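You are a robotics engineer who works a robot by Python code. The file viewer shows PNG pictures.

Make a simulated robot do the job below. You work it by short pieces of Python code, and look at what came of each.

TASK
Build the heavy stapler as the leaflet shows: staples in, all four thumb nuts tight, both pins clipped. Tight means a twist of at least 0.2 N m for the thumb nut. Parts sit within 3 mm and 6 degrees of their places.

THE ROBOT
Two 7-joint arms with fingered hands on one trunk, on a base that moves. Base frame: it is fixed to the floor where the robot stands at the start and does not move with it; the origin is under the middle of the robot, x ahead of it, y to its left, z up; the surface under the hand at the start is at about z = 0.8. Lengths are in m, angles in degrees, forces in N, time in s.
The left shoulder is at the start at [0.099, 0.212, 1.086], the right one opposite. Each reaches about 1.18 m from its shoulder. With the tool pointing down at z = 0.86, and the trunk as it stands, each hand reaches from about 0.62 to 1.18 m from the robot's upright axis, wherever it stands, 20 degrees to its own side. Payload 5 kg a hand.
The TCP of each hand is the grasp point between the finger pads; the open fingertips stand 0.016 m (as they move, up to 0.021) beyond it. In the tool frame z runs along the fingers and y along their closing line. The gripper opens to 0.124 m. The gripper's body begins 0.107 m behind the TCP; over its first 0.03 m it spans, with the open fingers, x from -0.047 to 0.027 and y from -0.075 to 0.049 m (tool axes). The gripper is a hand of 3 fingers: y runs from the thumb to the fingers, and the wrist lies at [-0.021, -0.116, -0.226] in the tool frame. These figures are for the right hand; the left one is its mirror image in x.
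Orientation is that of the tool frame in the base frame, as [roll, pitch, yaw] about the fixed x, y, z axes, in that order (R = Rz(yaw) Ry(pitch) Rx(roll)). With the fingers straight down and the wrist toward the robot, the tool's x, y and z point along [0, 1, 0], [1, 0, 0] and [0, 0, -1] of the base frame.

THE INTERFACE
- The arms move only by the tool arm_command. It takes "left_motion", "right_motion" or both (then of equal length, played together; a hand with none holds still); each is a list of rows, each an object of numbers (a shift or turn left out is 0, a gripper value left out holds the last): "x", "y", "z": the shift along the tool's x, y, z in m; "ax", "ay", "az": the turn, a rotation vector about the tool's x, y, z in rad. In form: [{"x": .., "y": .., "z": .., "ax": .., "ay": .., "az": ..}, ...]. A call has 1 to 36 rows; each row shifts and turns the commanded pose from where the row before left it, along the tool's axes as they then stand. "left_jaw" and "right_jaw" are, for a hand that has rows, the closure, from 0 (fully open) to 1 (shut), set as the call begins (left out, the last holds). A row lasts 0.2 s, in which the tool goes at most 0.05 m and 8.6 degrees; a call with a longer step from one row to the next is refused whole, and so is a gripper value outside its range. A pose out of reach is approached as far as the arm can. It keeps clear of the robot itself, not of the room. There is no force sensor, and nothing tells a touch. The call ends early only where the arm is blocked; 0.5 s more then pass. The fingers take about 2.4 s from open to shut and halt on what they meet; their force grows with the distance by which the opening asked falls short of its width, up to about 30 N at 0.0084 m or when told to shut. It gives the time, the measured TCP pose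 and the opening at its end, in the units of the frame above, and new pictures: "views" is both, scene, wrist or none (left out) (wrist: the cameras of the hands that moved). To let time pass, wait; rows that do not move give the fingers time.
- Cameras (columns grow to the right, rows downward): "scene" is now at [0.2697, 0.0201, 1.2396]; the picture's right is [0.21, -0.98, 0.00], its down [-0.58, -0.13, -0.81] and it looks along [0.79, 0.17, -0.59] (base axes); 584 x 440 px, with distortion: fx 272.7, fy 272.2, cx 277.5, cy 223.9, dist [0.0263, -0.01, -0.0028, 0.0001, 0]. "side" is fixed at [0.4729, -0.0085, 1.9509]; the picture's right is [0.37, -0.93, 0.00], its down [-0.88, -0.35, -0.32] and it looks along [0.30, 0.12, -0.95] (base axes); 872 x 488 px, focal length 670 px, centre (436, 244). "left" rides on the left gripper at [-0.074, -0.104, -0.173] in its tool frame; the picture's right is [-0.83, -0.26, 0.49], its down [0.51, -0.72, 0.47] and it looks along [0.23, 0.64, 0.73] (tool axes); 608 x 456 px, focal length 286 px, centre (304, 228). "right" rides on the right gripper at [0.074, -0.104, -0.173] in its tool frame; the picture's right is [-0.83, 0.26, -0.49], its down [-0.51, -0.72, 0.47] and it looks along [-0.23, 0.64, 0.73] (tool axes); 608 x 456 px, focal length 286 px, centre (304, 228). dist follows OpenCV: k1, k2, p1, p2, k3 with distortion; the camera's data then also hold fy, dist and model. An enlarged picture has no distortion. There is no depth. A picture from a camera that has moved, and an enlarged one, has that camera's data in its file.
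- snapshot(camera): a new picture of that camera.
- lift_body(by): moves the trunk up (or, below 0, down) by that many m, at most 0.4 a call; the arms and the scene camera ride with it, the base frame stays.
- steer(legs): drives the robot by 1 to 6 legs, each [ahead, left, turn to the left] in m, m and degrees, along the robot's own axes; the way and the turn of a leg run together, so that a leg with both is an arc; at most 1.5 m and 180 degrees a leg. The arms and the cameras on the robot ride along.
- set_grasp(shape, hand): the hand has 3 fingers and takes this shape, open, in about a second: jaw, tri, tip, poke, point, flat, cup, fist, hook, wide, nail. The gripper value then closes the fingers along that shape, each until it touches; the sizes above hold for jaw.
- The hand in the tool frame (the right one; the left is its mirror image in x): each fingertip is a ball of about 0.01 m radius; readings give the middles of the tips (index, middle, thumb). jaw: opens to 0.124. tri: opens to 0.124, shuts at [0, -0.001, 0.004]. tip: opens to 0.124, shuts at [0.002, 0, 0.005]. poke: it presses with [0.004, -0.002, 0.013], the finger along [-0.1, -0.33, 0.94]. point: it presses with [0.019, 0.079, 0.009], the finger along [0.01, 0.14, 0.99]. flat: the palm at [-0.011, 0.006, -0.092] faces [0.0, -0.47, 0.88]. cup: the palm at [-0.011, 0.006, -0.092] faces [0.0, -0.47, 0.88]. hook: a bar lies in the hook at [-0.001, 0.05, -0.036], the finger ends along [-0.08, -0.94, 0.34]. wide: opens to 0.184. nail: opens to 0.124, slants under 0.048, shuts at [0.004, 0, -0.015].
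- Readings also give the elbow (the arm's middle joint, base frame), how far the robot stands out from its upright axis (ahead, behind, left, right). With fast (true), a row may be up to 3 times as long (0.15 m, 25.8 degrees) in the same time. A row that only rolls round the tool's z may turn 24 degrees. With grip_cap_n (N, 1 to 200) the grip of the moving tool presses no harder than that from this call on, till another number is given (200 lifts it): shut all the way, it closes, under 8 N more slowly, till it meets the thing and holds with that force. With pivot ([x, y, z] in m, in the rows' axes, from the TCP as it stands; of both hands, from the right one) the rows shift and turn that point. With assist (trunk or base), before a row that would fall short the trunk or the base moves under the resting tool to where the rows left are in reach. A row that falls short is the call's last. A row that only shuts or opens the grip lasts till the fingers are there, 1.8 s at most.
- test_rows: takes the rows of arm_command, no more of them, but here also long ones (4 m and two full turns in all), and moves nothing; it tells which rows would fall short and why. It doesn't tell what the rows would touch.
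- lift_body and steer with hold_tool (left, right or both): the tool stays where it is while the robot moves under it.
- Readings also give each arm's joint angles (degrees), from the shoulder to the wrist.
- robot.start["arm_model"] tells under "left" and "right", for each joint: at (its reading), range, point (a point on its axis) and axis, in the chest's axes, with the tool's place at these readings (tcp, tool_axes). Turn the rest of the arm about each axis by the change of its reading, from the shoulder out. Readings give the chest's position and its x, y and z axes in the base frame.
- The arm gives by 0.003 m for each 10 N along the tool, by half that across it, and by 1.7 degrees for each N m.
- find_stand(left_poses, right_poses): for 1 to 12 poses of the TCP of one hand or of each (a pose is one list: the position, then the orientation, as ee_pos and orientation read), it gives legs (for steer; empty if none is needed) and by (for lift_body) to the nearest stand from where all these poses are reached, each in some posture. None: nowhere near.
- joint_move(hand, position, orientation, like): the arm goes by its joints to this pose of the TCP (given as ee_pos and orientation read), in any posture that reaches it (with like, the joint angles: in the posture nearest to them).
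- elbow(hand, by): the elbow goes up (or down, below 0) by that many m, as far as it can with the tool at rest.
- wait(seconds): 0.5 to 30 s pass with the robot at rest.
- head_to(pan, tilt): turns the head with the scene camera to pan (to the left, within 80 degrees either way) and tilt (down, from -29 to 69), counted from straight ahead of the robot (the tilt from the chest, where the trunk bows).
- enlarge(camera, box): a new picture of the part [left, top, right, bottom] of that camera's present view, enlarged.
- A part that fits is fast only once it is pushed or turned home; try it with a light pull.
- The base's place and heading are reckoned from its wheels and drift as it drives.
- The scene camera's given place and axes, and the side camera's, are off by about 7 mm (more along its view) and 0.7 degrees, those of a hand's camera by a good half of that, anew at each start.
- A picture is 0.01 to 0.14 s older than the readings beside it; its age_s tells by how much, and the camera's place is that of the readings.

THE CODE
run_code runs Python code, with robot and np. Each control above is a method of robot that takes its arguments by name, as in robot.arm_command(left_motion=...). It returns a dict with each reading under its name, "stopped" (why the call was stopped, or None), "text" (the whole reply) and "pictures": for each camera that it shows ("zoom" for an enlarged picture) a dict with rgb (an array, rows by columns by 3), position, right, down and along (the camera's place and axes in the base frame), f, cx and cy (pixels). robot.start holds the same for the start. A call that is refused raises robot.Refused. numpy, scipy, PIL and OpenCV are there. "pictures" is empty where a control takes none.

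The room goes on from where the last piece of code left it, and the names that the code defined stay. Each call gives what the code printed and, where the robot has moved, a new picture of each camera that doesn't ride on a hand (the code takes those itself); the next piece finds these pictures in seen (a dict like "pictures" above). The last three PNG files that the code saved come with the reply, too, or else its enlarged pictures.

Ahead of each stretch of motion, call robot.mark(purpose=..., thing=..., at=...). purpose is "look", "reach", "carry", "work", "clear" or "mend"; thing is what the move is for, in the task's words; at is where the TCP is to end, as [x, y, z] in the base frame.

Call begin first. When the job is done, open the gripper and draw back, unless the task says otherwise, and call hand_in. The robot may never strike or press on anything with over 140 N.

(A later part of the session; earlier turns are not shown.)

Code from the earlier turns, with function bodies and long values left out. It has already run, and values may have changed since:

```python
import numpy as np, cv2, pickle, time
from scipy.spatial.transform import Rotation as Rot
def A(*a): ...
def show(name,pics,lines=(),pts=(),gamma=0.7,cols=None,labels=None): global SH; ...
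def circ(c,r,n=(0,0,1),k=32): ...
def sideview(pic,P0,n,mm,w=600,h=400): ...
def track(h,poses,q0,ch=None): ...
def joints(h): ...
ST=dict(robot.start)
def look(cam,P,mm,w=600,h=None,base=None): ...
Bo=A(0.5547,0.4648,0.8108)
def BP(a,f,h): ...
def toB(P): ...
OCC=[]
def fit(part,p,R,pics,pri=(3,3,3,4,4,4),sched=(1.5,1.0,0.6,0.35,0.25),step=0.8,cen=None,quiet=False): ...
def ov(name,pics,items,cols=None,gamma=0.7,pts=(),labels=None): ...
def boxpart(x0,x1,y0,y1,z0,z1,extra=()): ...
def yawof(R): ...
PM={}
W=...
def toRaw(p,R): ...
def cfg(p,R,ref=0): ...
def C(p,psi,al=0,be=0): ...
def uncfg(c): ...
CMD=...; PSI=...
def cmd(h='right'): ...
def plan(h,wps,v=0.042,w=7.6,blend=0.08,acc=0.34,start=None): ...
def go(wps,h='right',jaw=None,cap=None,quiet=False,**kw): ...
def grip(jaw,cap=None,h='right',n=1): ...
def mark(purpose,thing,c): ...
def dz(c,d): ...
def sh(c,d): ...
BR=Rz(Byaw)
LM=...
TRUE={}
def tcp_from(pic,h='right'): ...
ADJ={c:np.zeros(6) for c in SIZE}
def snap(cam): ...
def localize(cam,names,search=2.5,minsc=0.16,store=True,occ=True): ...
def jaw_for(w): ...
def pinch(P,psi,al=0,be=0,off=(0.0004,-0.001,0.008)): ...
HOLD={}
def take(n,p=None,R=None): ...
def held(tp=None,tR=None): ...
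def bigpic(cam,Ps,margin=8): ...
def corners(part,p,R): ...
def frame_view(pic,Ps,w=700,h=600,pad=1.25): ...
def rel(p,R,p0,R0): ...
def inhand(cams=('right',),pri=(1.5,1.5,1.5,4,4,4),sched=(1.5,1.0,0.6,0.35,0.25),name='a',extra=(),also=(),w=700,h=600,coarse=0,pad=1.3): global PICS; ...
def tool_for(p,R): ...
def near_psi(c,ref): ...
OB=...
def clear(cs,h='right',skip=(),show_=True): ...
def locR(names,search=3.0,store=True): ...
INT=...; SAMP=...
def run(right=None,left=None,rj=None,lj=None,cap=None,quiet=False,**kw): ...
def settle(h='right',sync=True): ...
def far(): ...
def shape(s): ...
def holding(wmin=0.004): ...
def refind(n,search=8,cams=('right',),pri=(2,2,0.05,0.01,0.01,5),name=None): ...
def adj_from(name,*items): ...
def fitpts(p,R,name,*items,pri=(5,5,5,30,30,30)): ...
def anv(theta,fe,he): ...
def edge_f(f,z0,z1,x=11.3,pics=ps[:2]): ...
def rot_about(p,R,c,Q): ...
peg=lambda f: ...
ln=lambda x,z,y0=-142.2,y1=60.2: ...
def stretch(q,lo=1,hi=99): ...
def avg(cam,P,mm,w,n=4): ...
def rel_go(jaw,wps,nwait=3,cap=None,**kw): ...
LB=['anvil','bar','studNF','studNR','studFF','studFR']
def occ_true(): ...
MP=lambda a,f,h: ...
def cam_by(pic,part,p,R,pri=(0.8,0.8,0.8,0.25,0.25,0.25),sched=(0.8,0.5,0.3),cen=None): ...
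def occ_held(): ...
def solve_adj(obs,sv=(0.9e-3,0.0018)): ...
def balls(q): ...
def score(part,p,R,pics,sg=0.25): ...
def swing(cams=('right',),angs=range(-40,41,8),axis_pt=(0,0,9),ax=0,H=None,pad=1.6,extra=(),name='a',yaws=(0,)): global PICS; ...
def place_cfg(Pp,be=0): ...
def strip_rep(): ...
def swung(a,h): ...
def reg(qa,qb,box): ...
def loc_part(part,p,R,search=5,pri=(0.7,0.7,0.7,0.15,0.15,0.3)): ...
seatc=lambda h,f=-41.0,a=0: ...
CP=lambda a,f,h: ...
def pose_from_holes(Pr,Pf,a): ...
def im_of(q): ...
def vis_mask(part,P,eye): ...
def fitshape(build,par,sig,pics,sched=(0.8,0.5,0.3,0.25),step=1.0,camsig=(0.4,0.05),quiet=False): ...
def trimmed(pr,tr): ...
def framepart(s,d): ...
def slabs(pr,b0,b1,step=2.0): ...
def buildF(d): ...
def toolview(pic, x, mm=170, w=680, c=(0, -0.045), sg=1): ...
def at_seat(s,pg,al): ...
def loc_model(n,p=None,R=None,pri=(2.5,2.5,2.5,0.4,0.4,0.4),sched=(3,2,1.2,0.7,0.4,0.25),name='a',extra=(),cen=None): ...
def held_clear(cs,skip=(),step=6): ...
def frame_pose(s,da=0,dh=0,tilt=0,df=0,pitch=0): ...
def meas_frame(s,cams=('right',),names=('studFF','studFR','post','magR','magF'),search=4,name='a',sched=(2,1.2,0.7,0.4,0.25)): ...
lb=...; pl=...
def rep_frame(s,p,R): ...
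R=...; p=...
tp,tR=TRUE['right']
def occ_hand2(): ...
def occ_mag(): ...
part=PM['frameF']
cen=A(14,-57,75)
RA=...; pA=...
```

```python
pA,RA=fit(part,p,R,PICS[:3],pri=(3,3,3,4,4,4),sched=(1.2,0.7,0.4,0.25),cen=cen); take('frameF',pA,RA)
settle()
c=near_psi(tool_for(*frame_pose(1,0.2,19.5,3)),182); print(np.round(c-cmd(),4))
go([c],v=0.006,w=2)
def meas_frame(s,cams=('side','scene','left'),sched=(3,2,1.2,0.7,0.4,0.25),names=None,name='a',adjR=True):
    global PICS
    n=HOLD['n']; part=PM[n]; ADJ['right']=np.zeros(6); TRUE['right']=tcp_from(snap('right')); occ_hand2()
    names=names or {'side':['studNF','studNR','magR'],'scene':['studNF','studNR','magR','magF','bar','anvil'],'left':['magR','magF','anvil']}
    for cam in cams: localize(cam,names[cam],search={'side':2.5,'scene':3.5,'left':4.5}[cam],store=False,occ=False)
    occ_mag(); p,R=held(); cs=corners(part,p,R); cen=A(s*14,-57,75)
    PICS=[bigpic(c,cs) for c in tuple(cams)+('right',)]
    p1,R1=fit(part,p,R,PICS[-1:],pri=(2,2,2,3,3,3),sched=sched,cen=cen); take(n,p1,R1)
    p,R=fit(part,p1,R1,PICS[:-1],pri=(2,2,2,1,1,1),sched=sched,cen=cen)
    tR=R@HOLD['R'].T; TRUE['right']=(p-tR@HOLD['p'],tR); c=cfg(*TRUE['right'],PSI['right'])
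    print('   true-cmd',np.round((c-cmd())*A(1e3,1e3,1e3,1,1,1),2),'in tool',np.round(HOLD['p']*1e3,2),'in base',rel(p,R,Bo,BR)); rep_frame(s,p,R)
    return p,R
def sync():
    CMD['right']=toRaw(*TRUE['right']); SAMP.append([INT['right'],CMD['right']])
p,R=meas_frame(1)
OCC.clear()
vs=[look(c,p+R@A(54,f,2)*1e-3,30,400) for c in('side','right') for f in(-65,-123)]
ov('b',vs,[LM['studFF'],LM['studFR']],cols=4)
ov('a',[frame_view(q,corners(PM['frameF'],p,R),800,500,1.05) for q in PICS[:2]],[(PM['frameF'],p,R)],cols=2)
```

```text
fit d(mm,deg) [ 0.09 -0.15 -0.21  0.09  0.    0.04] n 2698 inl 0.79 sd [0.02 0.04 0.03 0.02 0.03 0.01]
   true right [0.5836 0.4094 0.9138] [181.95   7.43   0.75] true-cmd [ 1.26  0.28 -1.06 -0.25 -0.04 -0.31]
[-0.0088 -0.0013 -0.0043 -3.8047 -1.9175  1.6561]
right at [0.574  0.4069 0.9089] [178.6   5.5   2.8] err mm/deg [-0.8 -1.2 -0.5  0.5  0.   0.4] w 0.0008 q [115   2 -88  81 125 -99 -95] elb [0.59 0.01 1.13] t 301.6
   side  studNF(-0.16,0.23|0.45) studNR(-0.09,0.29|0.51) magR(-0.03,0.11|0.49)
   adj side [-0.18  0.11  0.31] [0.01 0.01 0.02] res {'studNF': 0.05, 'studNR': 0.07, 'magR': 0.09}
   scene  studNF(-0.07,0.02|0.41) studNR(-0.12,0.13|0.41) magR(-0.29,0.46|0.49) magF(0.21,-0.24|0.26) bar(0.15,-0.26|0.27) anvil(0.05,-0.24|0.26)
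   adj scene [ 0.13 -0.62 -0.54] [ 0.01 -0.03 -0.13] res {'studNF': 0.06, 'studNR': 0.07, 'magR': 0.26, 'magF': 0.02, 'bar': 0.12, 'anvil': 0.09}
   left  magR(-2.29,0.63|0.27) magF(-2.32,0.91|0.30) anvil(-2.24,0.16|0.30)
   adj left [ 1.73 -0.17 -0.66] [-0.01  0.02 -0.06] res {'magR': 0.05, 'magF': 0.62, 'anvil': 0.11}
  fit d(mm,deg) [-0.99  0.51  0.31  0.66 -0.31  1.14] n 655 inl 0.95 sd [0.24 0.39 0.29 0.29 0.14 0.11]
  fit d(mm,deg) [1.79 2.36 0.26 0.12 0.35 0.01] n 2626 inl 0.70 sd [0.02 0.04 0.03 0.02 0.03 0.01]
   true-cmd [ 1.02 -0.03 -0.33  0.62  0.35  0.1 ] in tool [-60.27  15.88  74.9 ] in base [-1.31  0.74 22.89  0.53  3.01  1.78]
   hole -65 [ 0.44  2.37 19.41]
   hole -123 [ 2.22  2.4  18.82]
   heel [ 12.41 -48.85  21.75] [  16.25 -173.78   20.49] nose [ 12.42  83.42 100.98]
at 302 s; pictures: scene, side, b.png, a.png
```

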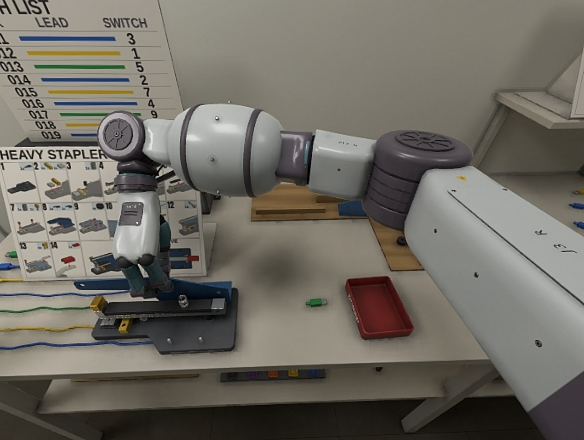

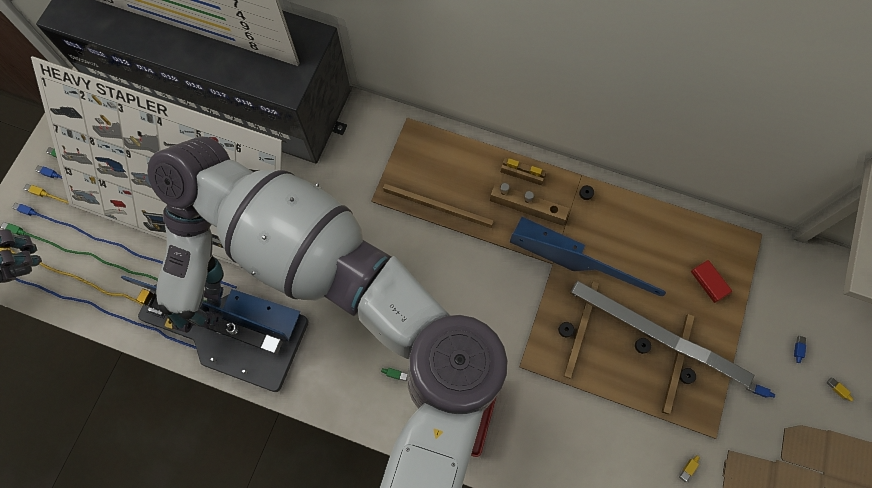

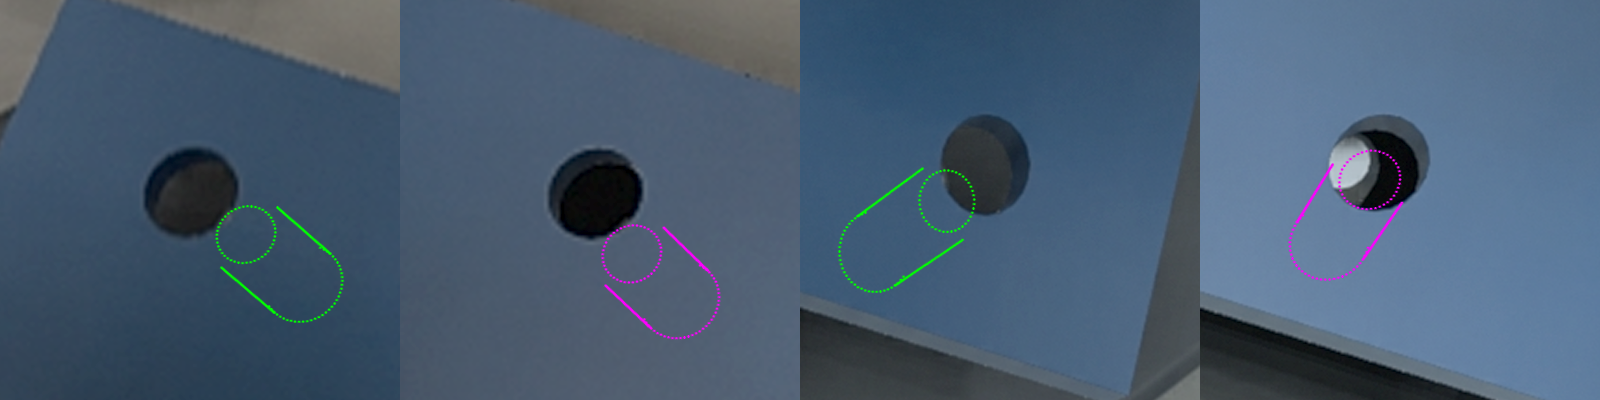

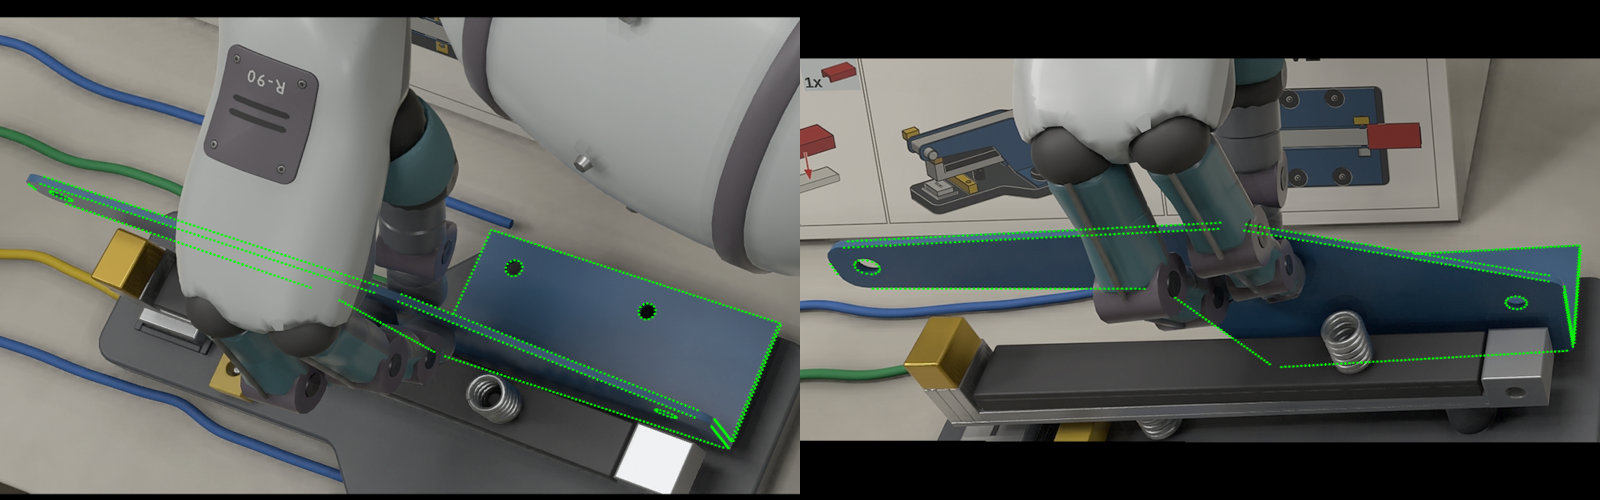

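```python
print(ST['right_fingertips']); sync()
c=near_psi(tool_for(*frame_pose(1,0,17.8,3.2)),182); print(np.round(c-cmd(),4))
go([c],v=0.004,w=1.2); print(ST['right_fingertips'])
p,R=meas_frame(1)
def holes_view(s,p,R,cams=('side','right')):
    OCC.clear(); st=['studFF','studFR'] if s>0 else ['studNF','studNR']
    ADJ['right']=np.zeros(6)
    vs=[look(c,p+R@A(s*54,f,2)*1e-3,24,400) for c in cams for f in(-65,-123)]
    show('b',vs,cols=4,gamma=0.6)
holes_view(1,p,R)
```

```text
[[0.0121, 0.0053, 0.004], [-0.0122, 0.009, 0.0045], [-0.0014, -0.0091, 0.0028]]
[ 0.     -0.0005 -0.0016 -1.8238  0.1466  0.5962]
right at [0.5736 0.406  0.9074] [176.9   5.5   3.1] err mm/deg [-2.2 -1.5 -0.2 -0.  -0.5 -0. ] w 0.0005 q [115   2 -88  81 125 -98 -94] elb [0.59 0.01 1.12] t 302.2
[[0.0121, 0.0053, 0.004], [-0.0122, 0.009, 0.0045], [-0.0014, -0.0091, 0.0028]]
   side  studNF(-0.16,0.23|0.45) studNR(-0.09,0.30|0.51) magR(-0.03,0.13|0.47)
   adj side [-0.17  0.1   0.3 ] [0.01 0.01 0.01] res {'studNF': 0.04, 'studNR': 0.08, 'magR': 0.08}
   scene  studNF(-0.07,-0.02|0.39) studNR(-0.15,0.06|0.46) magR(-0.32,0.43|0.49) magF(-0.51,-1.36|0.26) bar(0.16,-0.31|0.27) anvil(-0.03,-0.30|0.26)
   adj scene [ 0.03 -0.5  -0.21] [ 0.   -0.03 -0.12] res {'studNF': 0.1, 'studNR': 0.06, 'magR': 0.32, 'magF': 1.2, 'bar': 0.19, 'anvil': 0.05}
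   left  magR(-2.26,0.59|0.27) magF(-2.24,0.79|0.29) anvil(-2.27,0.10|0.29)
   adj left [ 1.69 -0.17 -0.72] [-0.02  0.02 -0.06] res {'magR': 0.05, 'magF': 0.54, 'anvil': 0.12}
  fit d(mm,deg) [-0.14 -0.15 -0.22 -0.17  0.08  0.12] n 590 inl 0.95 sd [0.35 0.45 0.47 0.38 0.18 0.13]
  fit d(mm,deg) [ 1.79  1.79 -0.4   0.15  0.42 -0.03] n 2568 inl 0.67 sd [0.02 0.04 0.04 0.02 0.03 0.01]
   true-cmd [ 0.21  0.67  0.78 -0.12 -0.01 -0.13] in tool [-59.86  16.18  75.32] in base [ 0.26  0.58 21.35 -0.04  3.26 -0.01]
   hole -65 [ 0.01  0.46 18.32]
   hole -123 [-0.    0.46 18.36]
   heel [ 12.43 -49.43  20.69] [  12.4  -174.43   20.77] nose [16.9  83.62 98.48]
at 302 s; pictures: scene, side, b.png
```

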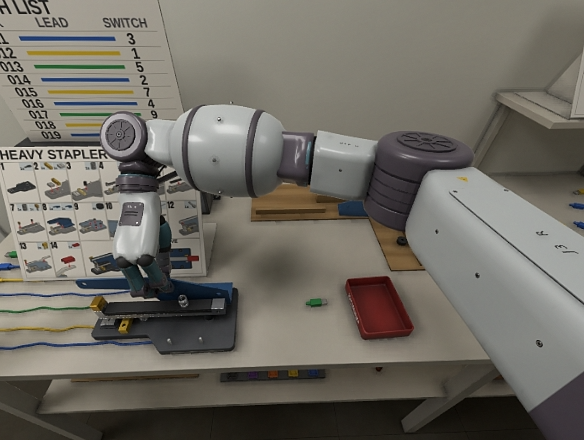

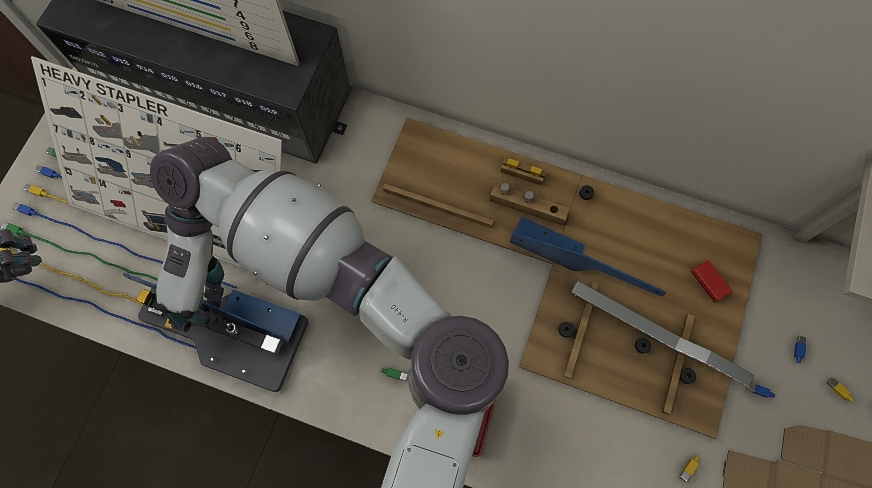

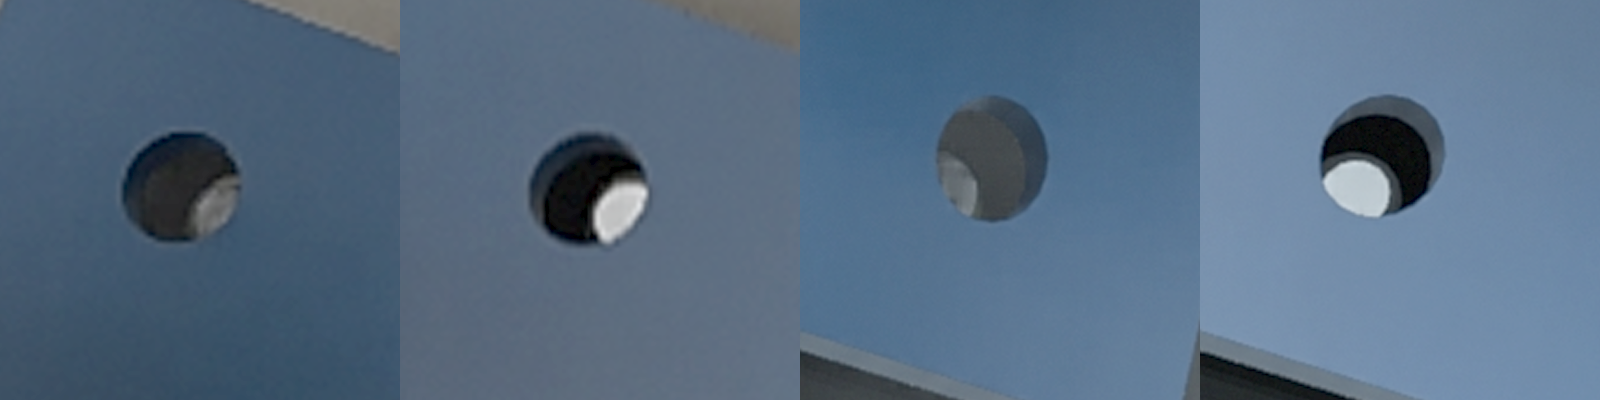

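```python
sync()
F=lambda *a,**k: near_psi(tool_for(*frame_pose(*a,**k)),182)
go([F(1,0,16.5,3.2),F(1,0,10,3.0)],v=0.003,blend=0.001)
p,R=meas_frame(1); holes_view(1,p,R)
```

```text
right at [0.5742 0.4055 0.8997] [177.    5.5   3.1] err mm/deg [-1.5 -2.2 -0.1  0.2 -0.2  0.2] w 0.0005 q [114   2 -88  81 125 -98 -94] elb [0.59 0.01 1.12] t 303.3
   side  studNF(-0.16,0.23|0.46) studNR(-0.10,0.31|0.53) magR(-0.04,0.13|0.47)
   adj side [-0.16  0.09  0.28] [0.01 0.01 0.01] res {'studNF': 0.04, 'studNR': 0.08, 'magR': 0.08}
   scene  studNF(-0.14,0.02|0.40) studNR(-0.21,0.07|0.44) magR(-0.40,0.43|0.50) magF(-0.61,-1.36|0.26) bar(0.03,-0.26|0.27) anvil(-0.10,-0.28|0.26)
   adj scene [ 0.07 -0.5  -0.22] [ 0.   -0.02 -0.12] res {'studNF': 0.1, 'studNR': 0.07, 'magR': 0.32, 'magF': 1.24, 'bar': 0.14, 'anvil': 0.03}
   left  magR(-2.28,0.64|0.27) magF(-2.27,0.88|0.29) anvil(-2.23,0.15|0.29)
   adj left [ 1.69 -0.19 -0.68] [-0.01  0.02 -0.06] res {'magR': 0.05, 'magF': 0.57, 'anvil': 0.12}
  fit d(mm,deg) [ 0.05 -0.25  0.13 -0.04 -0.44  0.02] n 678 inl 0.96 sd [0.22 0.34 0.29 0.26 0.13 0.1 ]
  fit d(mm,deg) [ 1.48  1.93  1.42  0.34  0.48 -0.23] n 2657 inl 0.69 sd [0.02 0.04 0.04 0.02 0.04 0.01]
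   true-cmd [-0.48 -0.39 -0.08 -0.02  0.24 -0.14] in tool [-59.58  15.55  75.34] in base [ 0.06 -0.38 12.9   0.1   2.78 -0.02]
   hole -65 [-0.17 -0.49 10.17]
   hole -123 [-0.19 -0.49 10.07]
   heel [ 12.23 -50.38  12.23] [  12.19 -175.38   12.01] nose [16.06 82.48 90.36]
at 303 s; pictures: scene, side, b.png
```

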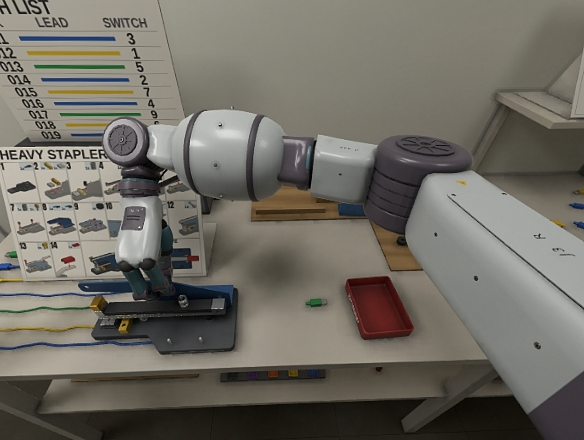

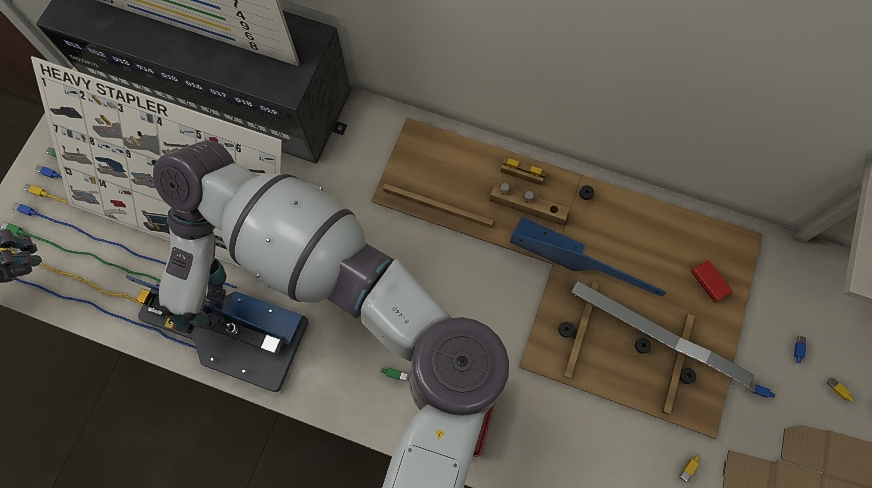

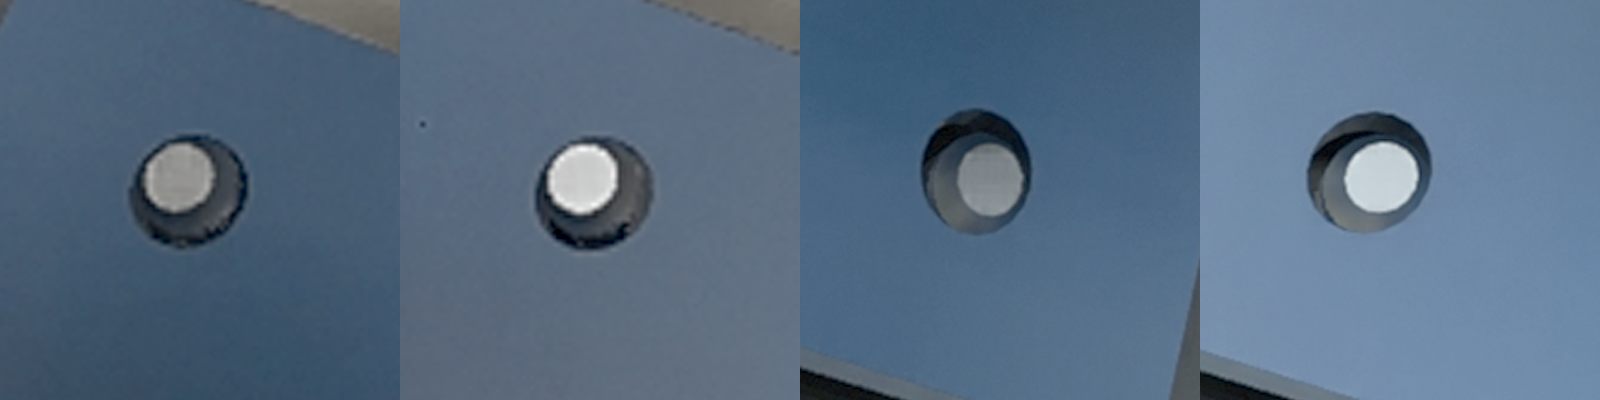

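```python
sync()
go([F(1,0,0.6,0.6,df=-0.1)],v=0.004,w=1.2)
c=cmd(); up=sh(c,A(0,-0.003,0.06)); mark('clear','side frame',up)
rel_go(jaw_for(0.020),[up],nwait=4,v=0.025)
HOLD.clear()
ADJ['right']=np.zeros(6); TRUE['right']=tcp_from(snap('right')); occ_hand2()
localize('side',['studNF','studNR','magR'],store=False,occ=False); localize('scene',['studNF','studNR','magR','bar','anvil'],search=3.5,store=False,occ=False); occ_mag()
p0,R0=frame_pose(1); cs_=corners(PM['frameF'],p0,R0); PICS=[bigpic(c,cs_) for c in('side','scene')]
p,R=fit(PM['frameF'],p0,R0,PICS,pri=(1,1,1,1,1,1),sched=(1.2,0.7,0.4,0.25),cen=(30,-94,10)); rep_frame(1,p,R); W['frameF']=(p,R); print(rel(p,R,Bo,BR))
ov('a',[frame_view(q,cs_,800,500,1.05) for q in PICS],[(PM['frameF'],p,R)],cols=2)
```

```text
right at [0.5712 0.4058 0.8876] [176.5   3.1   3.1] err mm/deg [-1.2 -2.  -1.2 -0.3 -0.7  0.4] w 0.0005 q [114   2 -90  83 123 -96 -93] elb [0.59 0.   1.12] t 304.6
right at [0.5701 0.4044 0.949 ] [176.5   3.1   3.1] err mm/deg [-2.3 -0.4  0.2 -0.3 -0.7  0.4] w 0.0182 q [118   3 -87  84 126 -98 -91] elb [ 0.59 -0.    1.15] t 307.8
   side  studNF(-0.18,0.25|0.46) studNR(-0.10,0.30|0.54) magR(-0.49,0.97|0.44)
   adj side [ 0.29 -0.25 -0.3 ] [ 0.01 -0.   -0.02] res {'studNF': 0.06, 'studNR': 0.12, 'magR': 0.69}
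   scene  studNF(-0.05,-0.09|0.47) studNR(-0.02,-0.03|0.45) magR(-0.40,0.75|0.52) bar(0.14,-0.32|0.27) anvil(-0.00,-0.34|0.26)
   adj scene [ 0.02 -0.4  -0.27] [-0.01 -0.02 -0.09] res {'studNF': 0.04, 'studNR': 0.1, 'magR': 0.77, 'bar': 0.1, 'anvil': 0.09}
  fit d(mm,deg) [ 0.64 -0.2  -0.69 -0.28 -0.07 -1.  ] n 1884 inl 0.89 sd [0.03 0.03 0.07 0.04 0.03 0.02]
   hole -65 [ 1.14 -0.7  -0.81]
   hole -123 [ 0.13 -0.69 -0.52]
   heel [ 13.76 -49.87  -0.93] [  11.57 -174.85   -0.32] nose [16.01 83.49 76.42]
[ 2.44  0.34 -1.19 -0.28 -0.06 -1.  ]
at 308 s; pictures: scene, side, a.png
```

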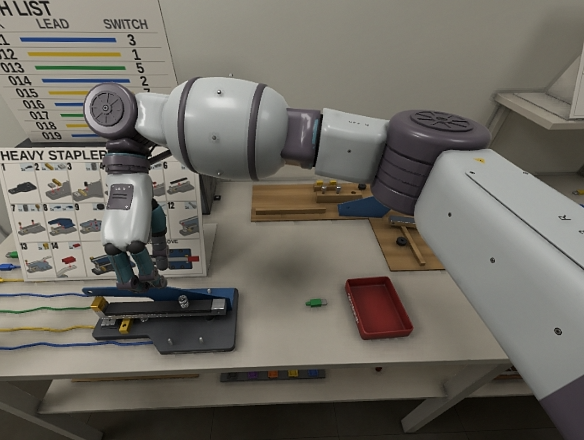

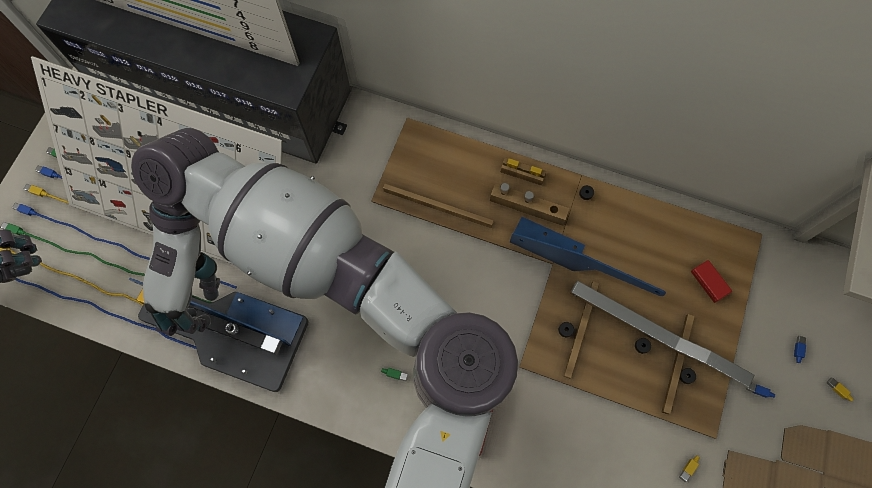

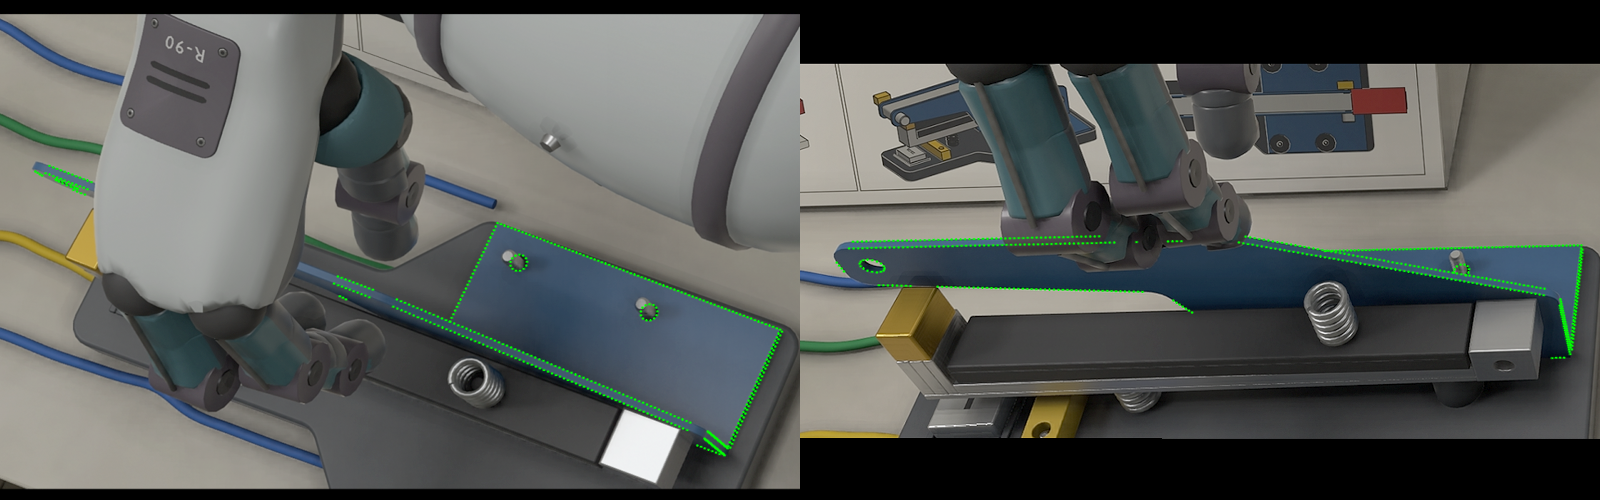

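```python
OB['frameFseat']=(BP(13.7,-40,45),BR,A(0.003,0.136,0.045))
pN,RN=W['frameN']; psN=yawof(RN)-180
PgN=pN+RN@A(-13.7,-57,81)*1e-3
gN=pinch(PgN,psN,5.5,10,off=(0,-0.0014,0.0035))
tp,tR=uncfg(gN); print(gN,np.round((np.array([[.012,.009,.0045],[-.012,.009,.0045],[0,-.011,.003]])@tR.T+tp-pN)@RN*1e3,1))
if ((np.array([[.012,.009,.0045]])@tR.T+tp-pN)@RN)[0,2]>0.081:
    gN=pinch(PgN,psN,5.5,-10,off=(0,-0.0014,0.0035)); tp,tR=uncfg(gN); print(gN,np.round((np.array([[.012,.009,.0045],[-.012,.009,.0045],[0,-.011,.003]])@tR.T+tp-pN)@RN*1e3,1))
far(); hovN=dz(gN,0.038)
cs=plan('right',[C((0.60,0.25,0.975),140,4,0),C((0.85,-0.075,0.965),12,5,gN[5]*0.9),hovN],blend=[0.12,0.04]); clear(cs); print(len(cs))
mark('reach','side frame',gN)
run(right=cs,rj=jaw_for(0.022))
q=loc_model('frameN'); settle()
```

```text
[ 0.8831 -0.1117  0.8843 -4.4062  5.5    10.    ] [[-23.9 -69.   83.1]
 [-24.3 -45.4  78.9]
 [ -4.1 -56.9  80.6]]
[  0.8832  -0.1105   0.8843  -4.4062   5.5    -10.    ] [[-24.3 -68.6  78.9]
 [-23.9 -45.   83.1]
 [ -4.1 -57.1  80.6]]
   clear {'nearframe': (0.012, 'tip', 26), 'magazine': (0.049, 'tip', 0), 'frameFseat': (0.028, 'tip', 0)} q [122  54 -97 102  48 -68  60] ikerr 0.0
27
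right at [ 0.8845 -0.1138  0.9221] [-4.2  5.3 -9.8] err mm/deg [ 1.3 -3.3 -0.2  0.2 -0.2  0.2] w 0.0204 q [121  55 -95 102  48 -68  58] elb [ 0.42 -0.38  1.18] t 313.4
  fit d(mm,deg) [ 0.02 -0.83 -0.56 -0.09 -0.23  0.03] n 878 inl 0.95 sd [0.09 0.2  0.16 0.09 0.03 0.05]
   true right [ 0.8833 -0.113   0.922 ] [-4.08  5.11 -9.86] true-cmd [ 0.12 -2.52 -0.28  0.33 -0.39  0.14]
at 313 s; pictures: scene, side, a.png
```

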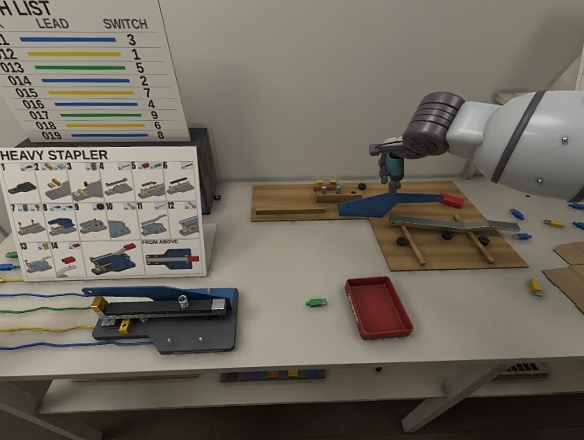

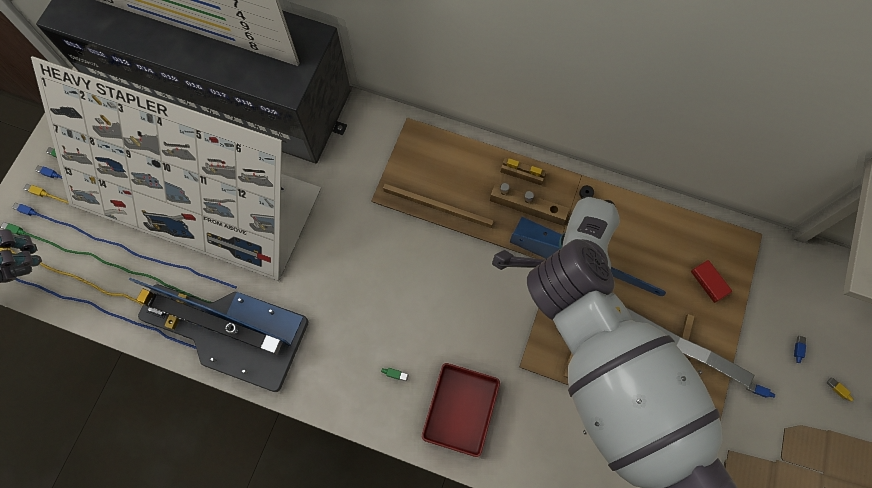

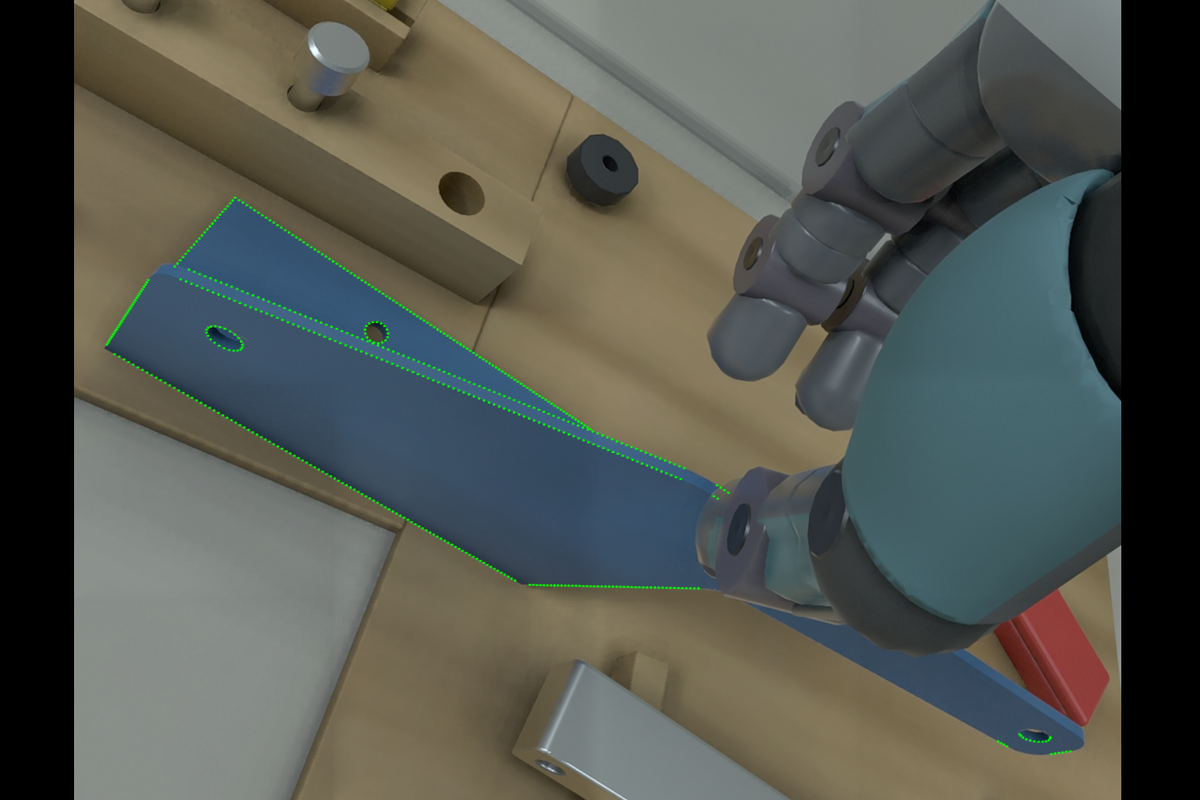

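```python
OCC.clear()
def loc_fixed(cams=('side','scene','left'),names=None):
    names=names or {'side':['studNF','studNR','studFF','studFR'],'scene':['studNF','studNR','bar','anvil'],'left':['magF','anvil']}
    for cam in cams: localize(cam,names[cam],search={'side':2.5,'scene':3.5,'left':4.5}[cam],store=False,occ=False)
loc_fixed(('side','scene'))
cs_=corners(PM['frameF'],*W['frameF']); PICS=[bigpic(c,np.r_[cs_,corners(PM['mag'],*W['mag'])]) for c in('side','scene')]
occ_mag(); p,R=fit(PM['frameF'],*frame_pose(1),PICS,pri=(1,1,0.05,0.02,0.02,1),sched=(2,1.2,0.7,0.4,0.25),cen=(30,-94,0)); rep_frame(1,p,R); W['frameF']=(p,R); print(rel(p,R,Bo,BR))
OCC.clear(); pm2,Rm2=fit(PM['mag'],*W['mag'],PICS,pri=(1,1,0.3,0.2,0.3,0.5),sched=(0.8,0.5,0.3,0.25),cen=(0,-46,10)); print('mag',rel(pm2,Rm2,Bo,BR),'was',rel(*W['mag'],Bo,BR),np.round(toB(pm2+Rm2@A(0,-154,11)*1e-3),2),np.round(toB(pm2+Rm2@A(0,67,11)*1e-3),2))
ov('a',[frame_view(q,np.r_[cs_,corners(PM['mag'],*W['mag'])],900,500,1.05) for q in PICS],[(PM['frameF'],p,R),(PM['mag'],pm2,Rm2)],cols=2)
for ps_,al,be in((182,1.5,-10),(177,0,-8),(186,3,-10)):
    cs=plan('right',[C((0.62,0.2,1.0),165,3,-5),pinch(BP(-20,-57,84),ps_,al,be)],start=cmd()); tr=track('right',[uncfg(c) for c in cs],joints('right')); print(np.round(tr[-1][0]),tr[-1][1])
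```

```text
side  studNF(-0.19,0.25|0.54) studNR(-0.09,0.30|0.54) studFF(0.04,-0.19|0.58) studFR(0.19,0.00|0.56)
   adj side [-0.37  0.09  1.3 ] [ 0.01 -0.   -0.04] res {'studNF': 0.16, 'studNR': 0.12, 'studFF': 0.22, 'studFR': 0.15}
   scene  studNF(-0.20,0.04|0.40) studNR(-0.22,0.09|0.46) bar(0.03,-0.23|0.27) anvil(-0.12,-0.25|0.27)
   adj scene [ 0.16 -0.17  0.07] [ 0.01 -0.03 -0.09] res {'studNF': 0.06, 'studNR': 0.03, 'bar': 0.12, 'anvil': 0.05}
  fit d(mm,deg) [ 0.19 -0.18 -0.12 -0.04 -0.01 -0.92] n 2456 inl 0.68 sd [0.02 0.03 0.04 0.02 0.02 0.01]
   hole -65 [ 0.65 -0.57 -0.13]
   hole -123 [-0.28 -0.57 -0.09]
   heel [ 13.25 -49.8   -0.15] [  11.23 -174.79   -0.06] nose [15.37 83.24 77.75]
[ 1.85  0.39 -0.19 -0.04 -0.01 -0.92]
  fit d(mm,deg) [-0.01  0.18 -0.25  0.17 -0.   -0.16] n 2289 inl 0.52 sd [0.03 0.05 0.07 0.04 0.13 0.02]
mag [ 0.71 -0.13 23.31  0.23 -0.01 -0.18] was [ 0.58 -0.34 23.42  0.06 -0.   -0.02] [   0.22 -154.18   33.7 ] [ 0.92 66.82 34.57]
[ 114.    8.  -88.   94.  123.  -87. -100.] 0.0
[115.   8. -89.  96. 122. -84. -94.] 0.0
[ 114.    7.  -88.   92.  124.  -90. -103.] 0.0
at 313 s; pictures: a.png
```

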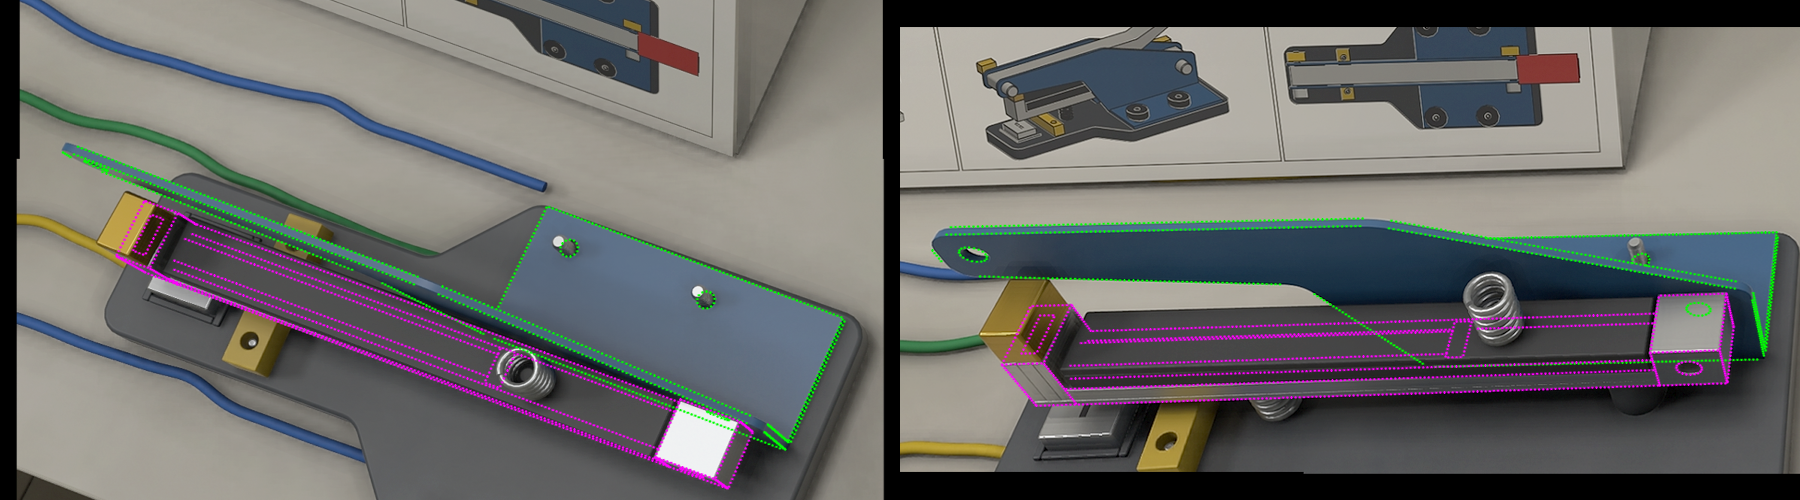

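```python
print([ (np.round(l.min(0),1).tolist(),np.round(l.max(0),1).tolist()) for l in LM['magR'][0].L])
localize('left',['magF','anvil','bar'],search=4.5,store=False,occ=False)
Pr=BP(0,-154,34)
pics=[look('side',Pr,70,700),look('scene',Pr,70,700),look('left',Pr,70,700)]
def rb(d):
    pt=boxpart(d['a0'],d['a1'],d['f0'],d['f1'],d['h0'],d['h1'],extra=[circ(A(d['a0'],d['fh'],d['hh']),d['r'],(1,0,0))]); return [(pt,Bo,BR)]
par=dict(a0=-11,a1=11.4,f0=-166.3,f1=-142.5,h0=23,h1=45,fh=-154.2,hh=34,r=4.4); OCC.clear()
for f in np.arange(-133,-60,6): OCC.append((BP(0,f,33),0.0125))
o,adjs=fitshape(rb,par,{k:1 for k in par},pics[:2],step=0.5,camsig=(0.05,0.003))
ov('a',[q.around(Pr,50,600) for q in pics],rb(o)+[(PM['frameF'],*W['frameF'])])
show('b',[sideview(pics[1],BP(o['a0'],-154,34),BR[:,0],40,700,700)])
```

```text
[([-11.2, -166.0, 0.0], [11.2, -142.2, 0.0]), ([-11.2, -166.0, 22.0], [11.2, -142.2, 22.0]), ([-11.2, -166.0, 0.0], [-11.2, -166.0, 22.0]), ([11.2, -166.0, 0.0], [11.2, -166.0, 22.0]), ([11.2, -142.2, 0.0], [11.2, -142.2, 22.0]), ([-11.2, -142.2, 0.0], [-11.2, -142.2, 22.0]), ([-11.2, -158.4, 6.6], [-11.2, -149.6, 15.4]), ([11.2, -158.4, 6.6], [11.2, -149.6, 15.4])]
   left  magF(-2.36,0.85|0.29) anvil(-2.25,0.13|0.30) bar(-2.96,1.15|0.23)
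   adj left [ 0.92 -0.34 -0.83] [ 0.07  0.14 -0.03] res {'magF': 0.05, 'anvil': 0.7, 'bar': 0.46}
  n 1036 inl 0.83 {'a0': '-10.63~0.10', 'a1': '11.49~0.10', 'f0': '-166.01~0.08', 'f1': '-141.84~0.09', 'h0': '22.13~0.24', 'h1': '44.19~0.22', 'fh': '-153.89~0.10', 'hh': '33.27~0.23', 'r': '4.22~0.06'}
  cams [[-0.0, 0.02, -0.0, -0.0, -0.0, -0.0], [-0.0, -0.02, 0.01, 0.0, -0.0, 0.0]]
at 313 s; pictures: a.png, b.png
```

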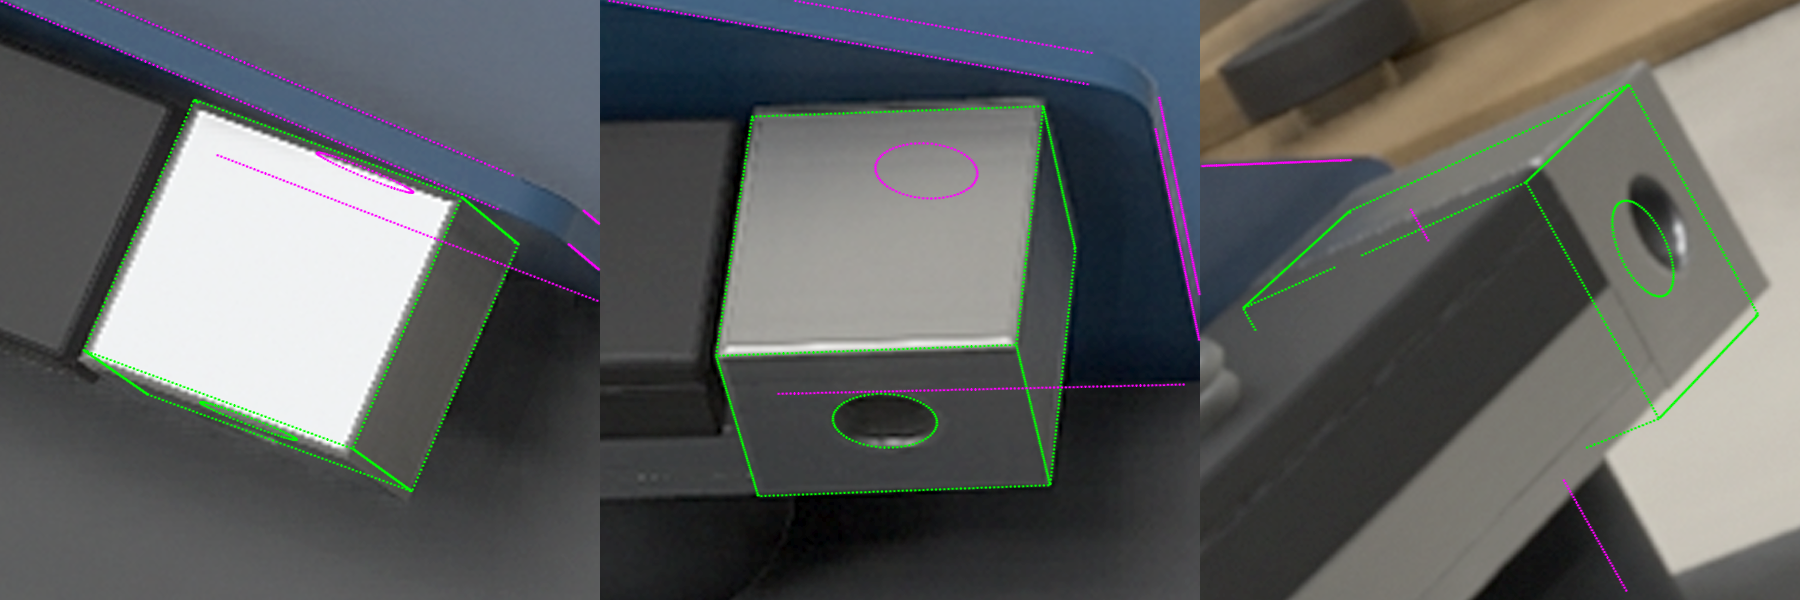

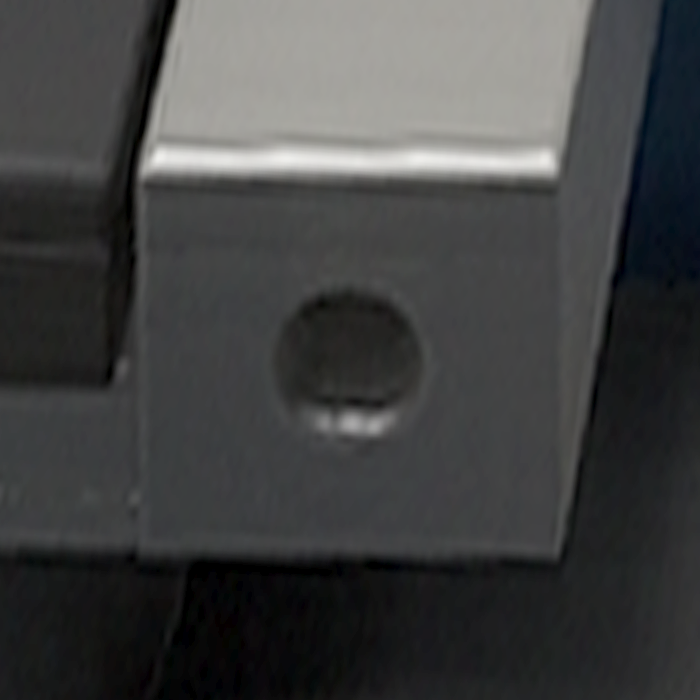

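```python
mag_hole=A(-11,-154.0,34.5)
go([dz(gN,0.025),dz(gN,-0.0005)],v=[0.02,0.015],blend=0.008)
q=loc_model('frameN'); settle()
tp,tR=TRUE['right']; tips=np.round((np.array(ST['right_fingertips'])@tR.T+tp-pN)@RN*1e3,1); print('tips in frame',tips)
mid=(tips[:2,0].mean()+tips[2,0])/2; print(mid)
assert abs(mid+13.7)<2.5 and abs(tips[2,2]-80.3)<2
grip(1.0,cap=30); take('frameN'); OB.pop('nearframe')
c=cmd(); mark('carry','side frame',pinch(BP(-13.7,-57,81),182,5,-10))
go([sh(c,A(0,0,0.02)),C((0.865,-0.09,0.975),2,5,-10)],v=[0.015,0.03],blend=0.015)
ADJ['right']=np.zeros(6); settle(sync=False)
p,R=inhand(pri=(2,2,2,6,6,4),sched=(8,5,3,2,1.2,0.7,0.4,0.25),w=1200,h=800,pad=1.05)
print(np.round(Rot.from_matrix(R).as_euler('ZYX',degrees=True),2),ST['right_fingertips'])
tp,tR=TRUE['right']; print('tips in frame',np.round((np.array(ST['right_fingertips'])@tR.T+tp-p)@R*1e3,1))
```

```text
right at [ 0.8843 -0.1103  0.883 ] [-4.7  5.8 -9.8] err mm/deg [ 1.1  0.2 -0.8 -0.3  0.3  0.2] w 0.0204 q [118  54 -96 101  44 -66  62] elb [ 0.42 -0.38  1.16] t 314.6
  fit d(mm,deg) [-0.67 -0.99  1.02 -0.01 -0.09 -0.02] n 800 inl 0.97 sd [0.1  0.13 0.15 0.08 0.04 0.05]
   true right [ 0.8839 -0.109   0.8826] [-4.58  5.63 -9.92] true-cmd [ 0.7   1.43 -1.24 -0.17  0.13  0.08]
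tips in frame [[-37.8 -71.3  78.1]
 [-36.9 -46.2  81.8]
 [  6.6 -58.   76.5]]
-15.374999999999996
Traceback (most recent call last):
  File "code198", line 6, in <module>
    assert abs(mid+13.7)<2.5 and abs(tips[2,2]-80.3)<2
           ^^^^^^^^^^^^^^^^^^^^^^^^^^^^^^^^^^^^^^^^^^^
AssertionError
at 315 s; pictures: scene, side, a.png
```

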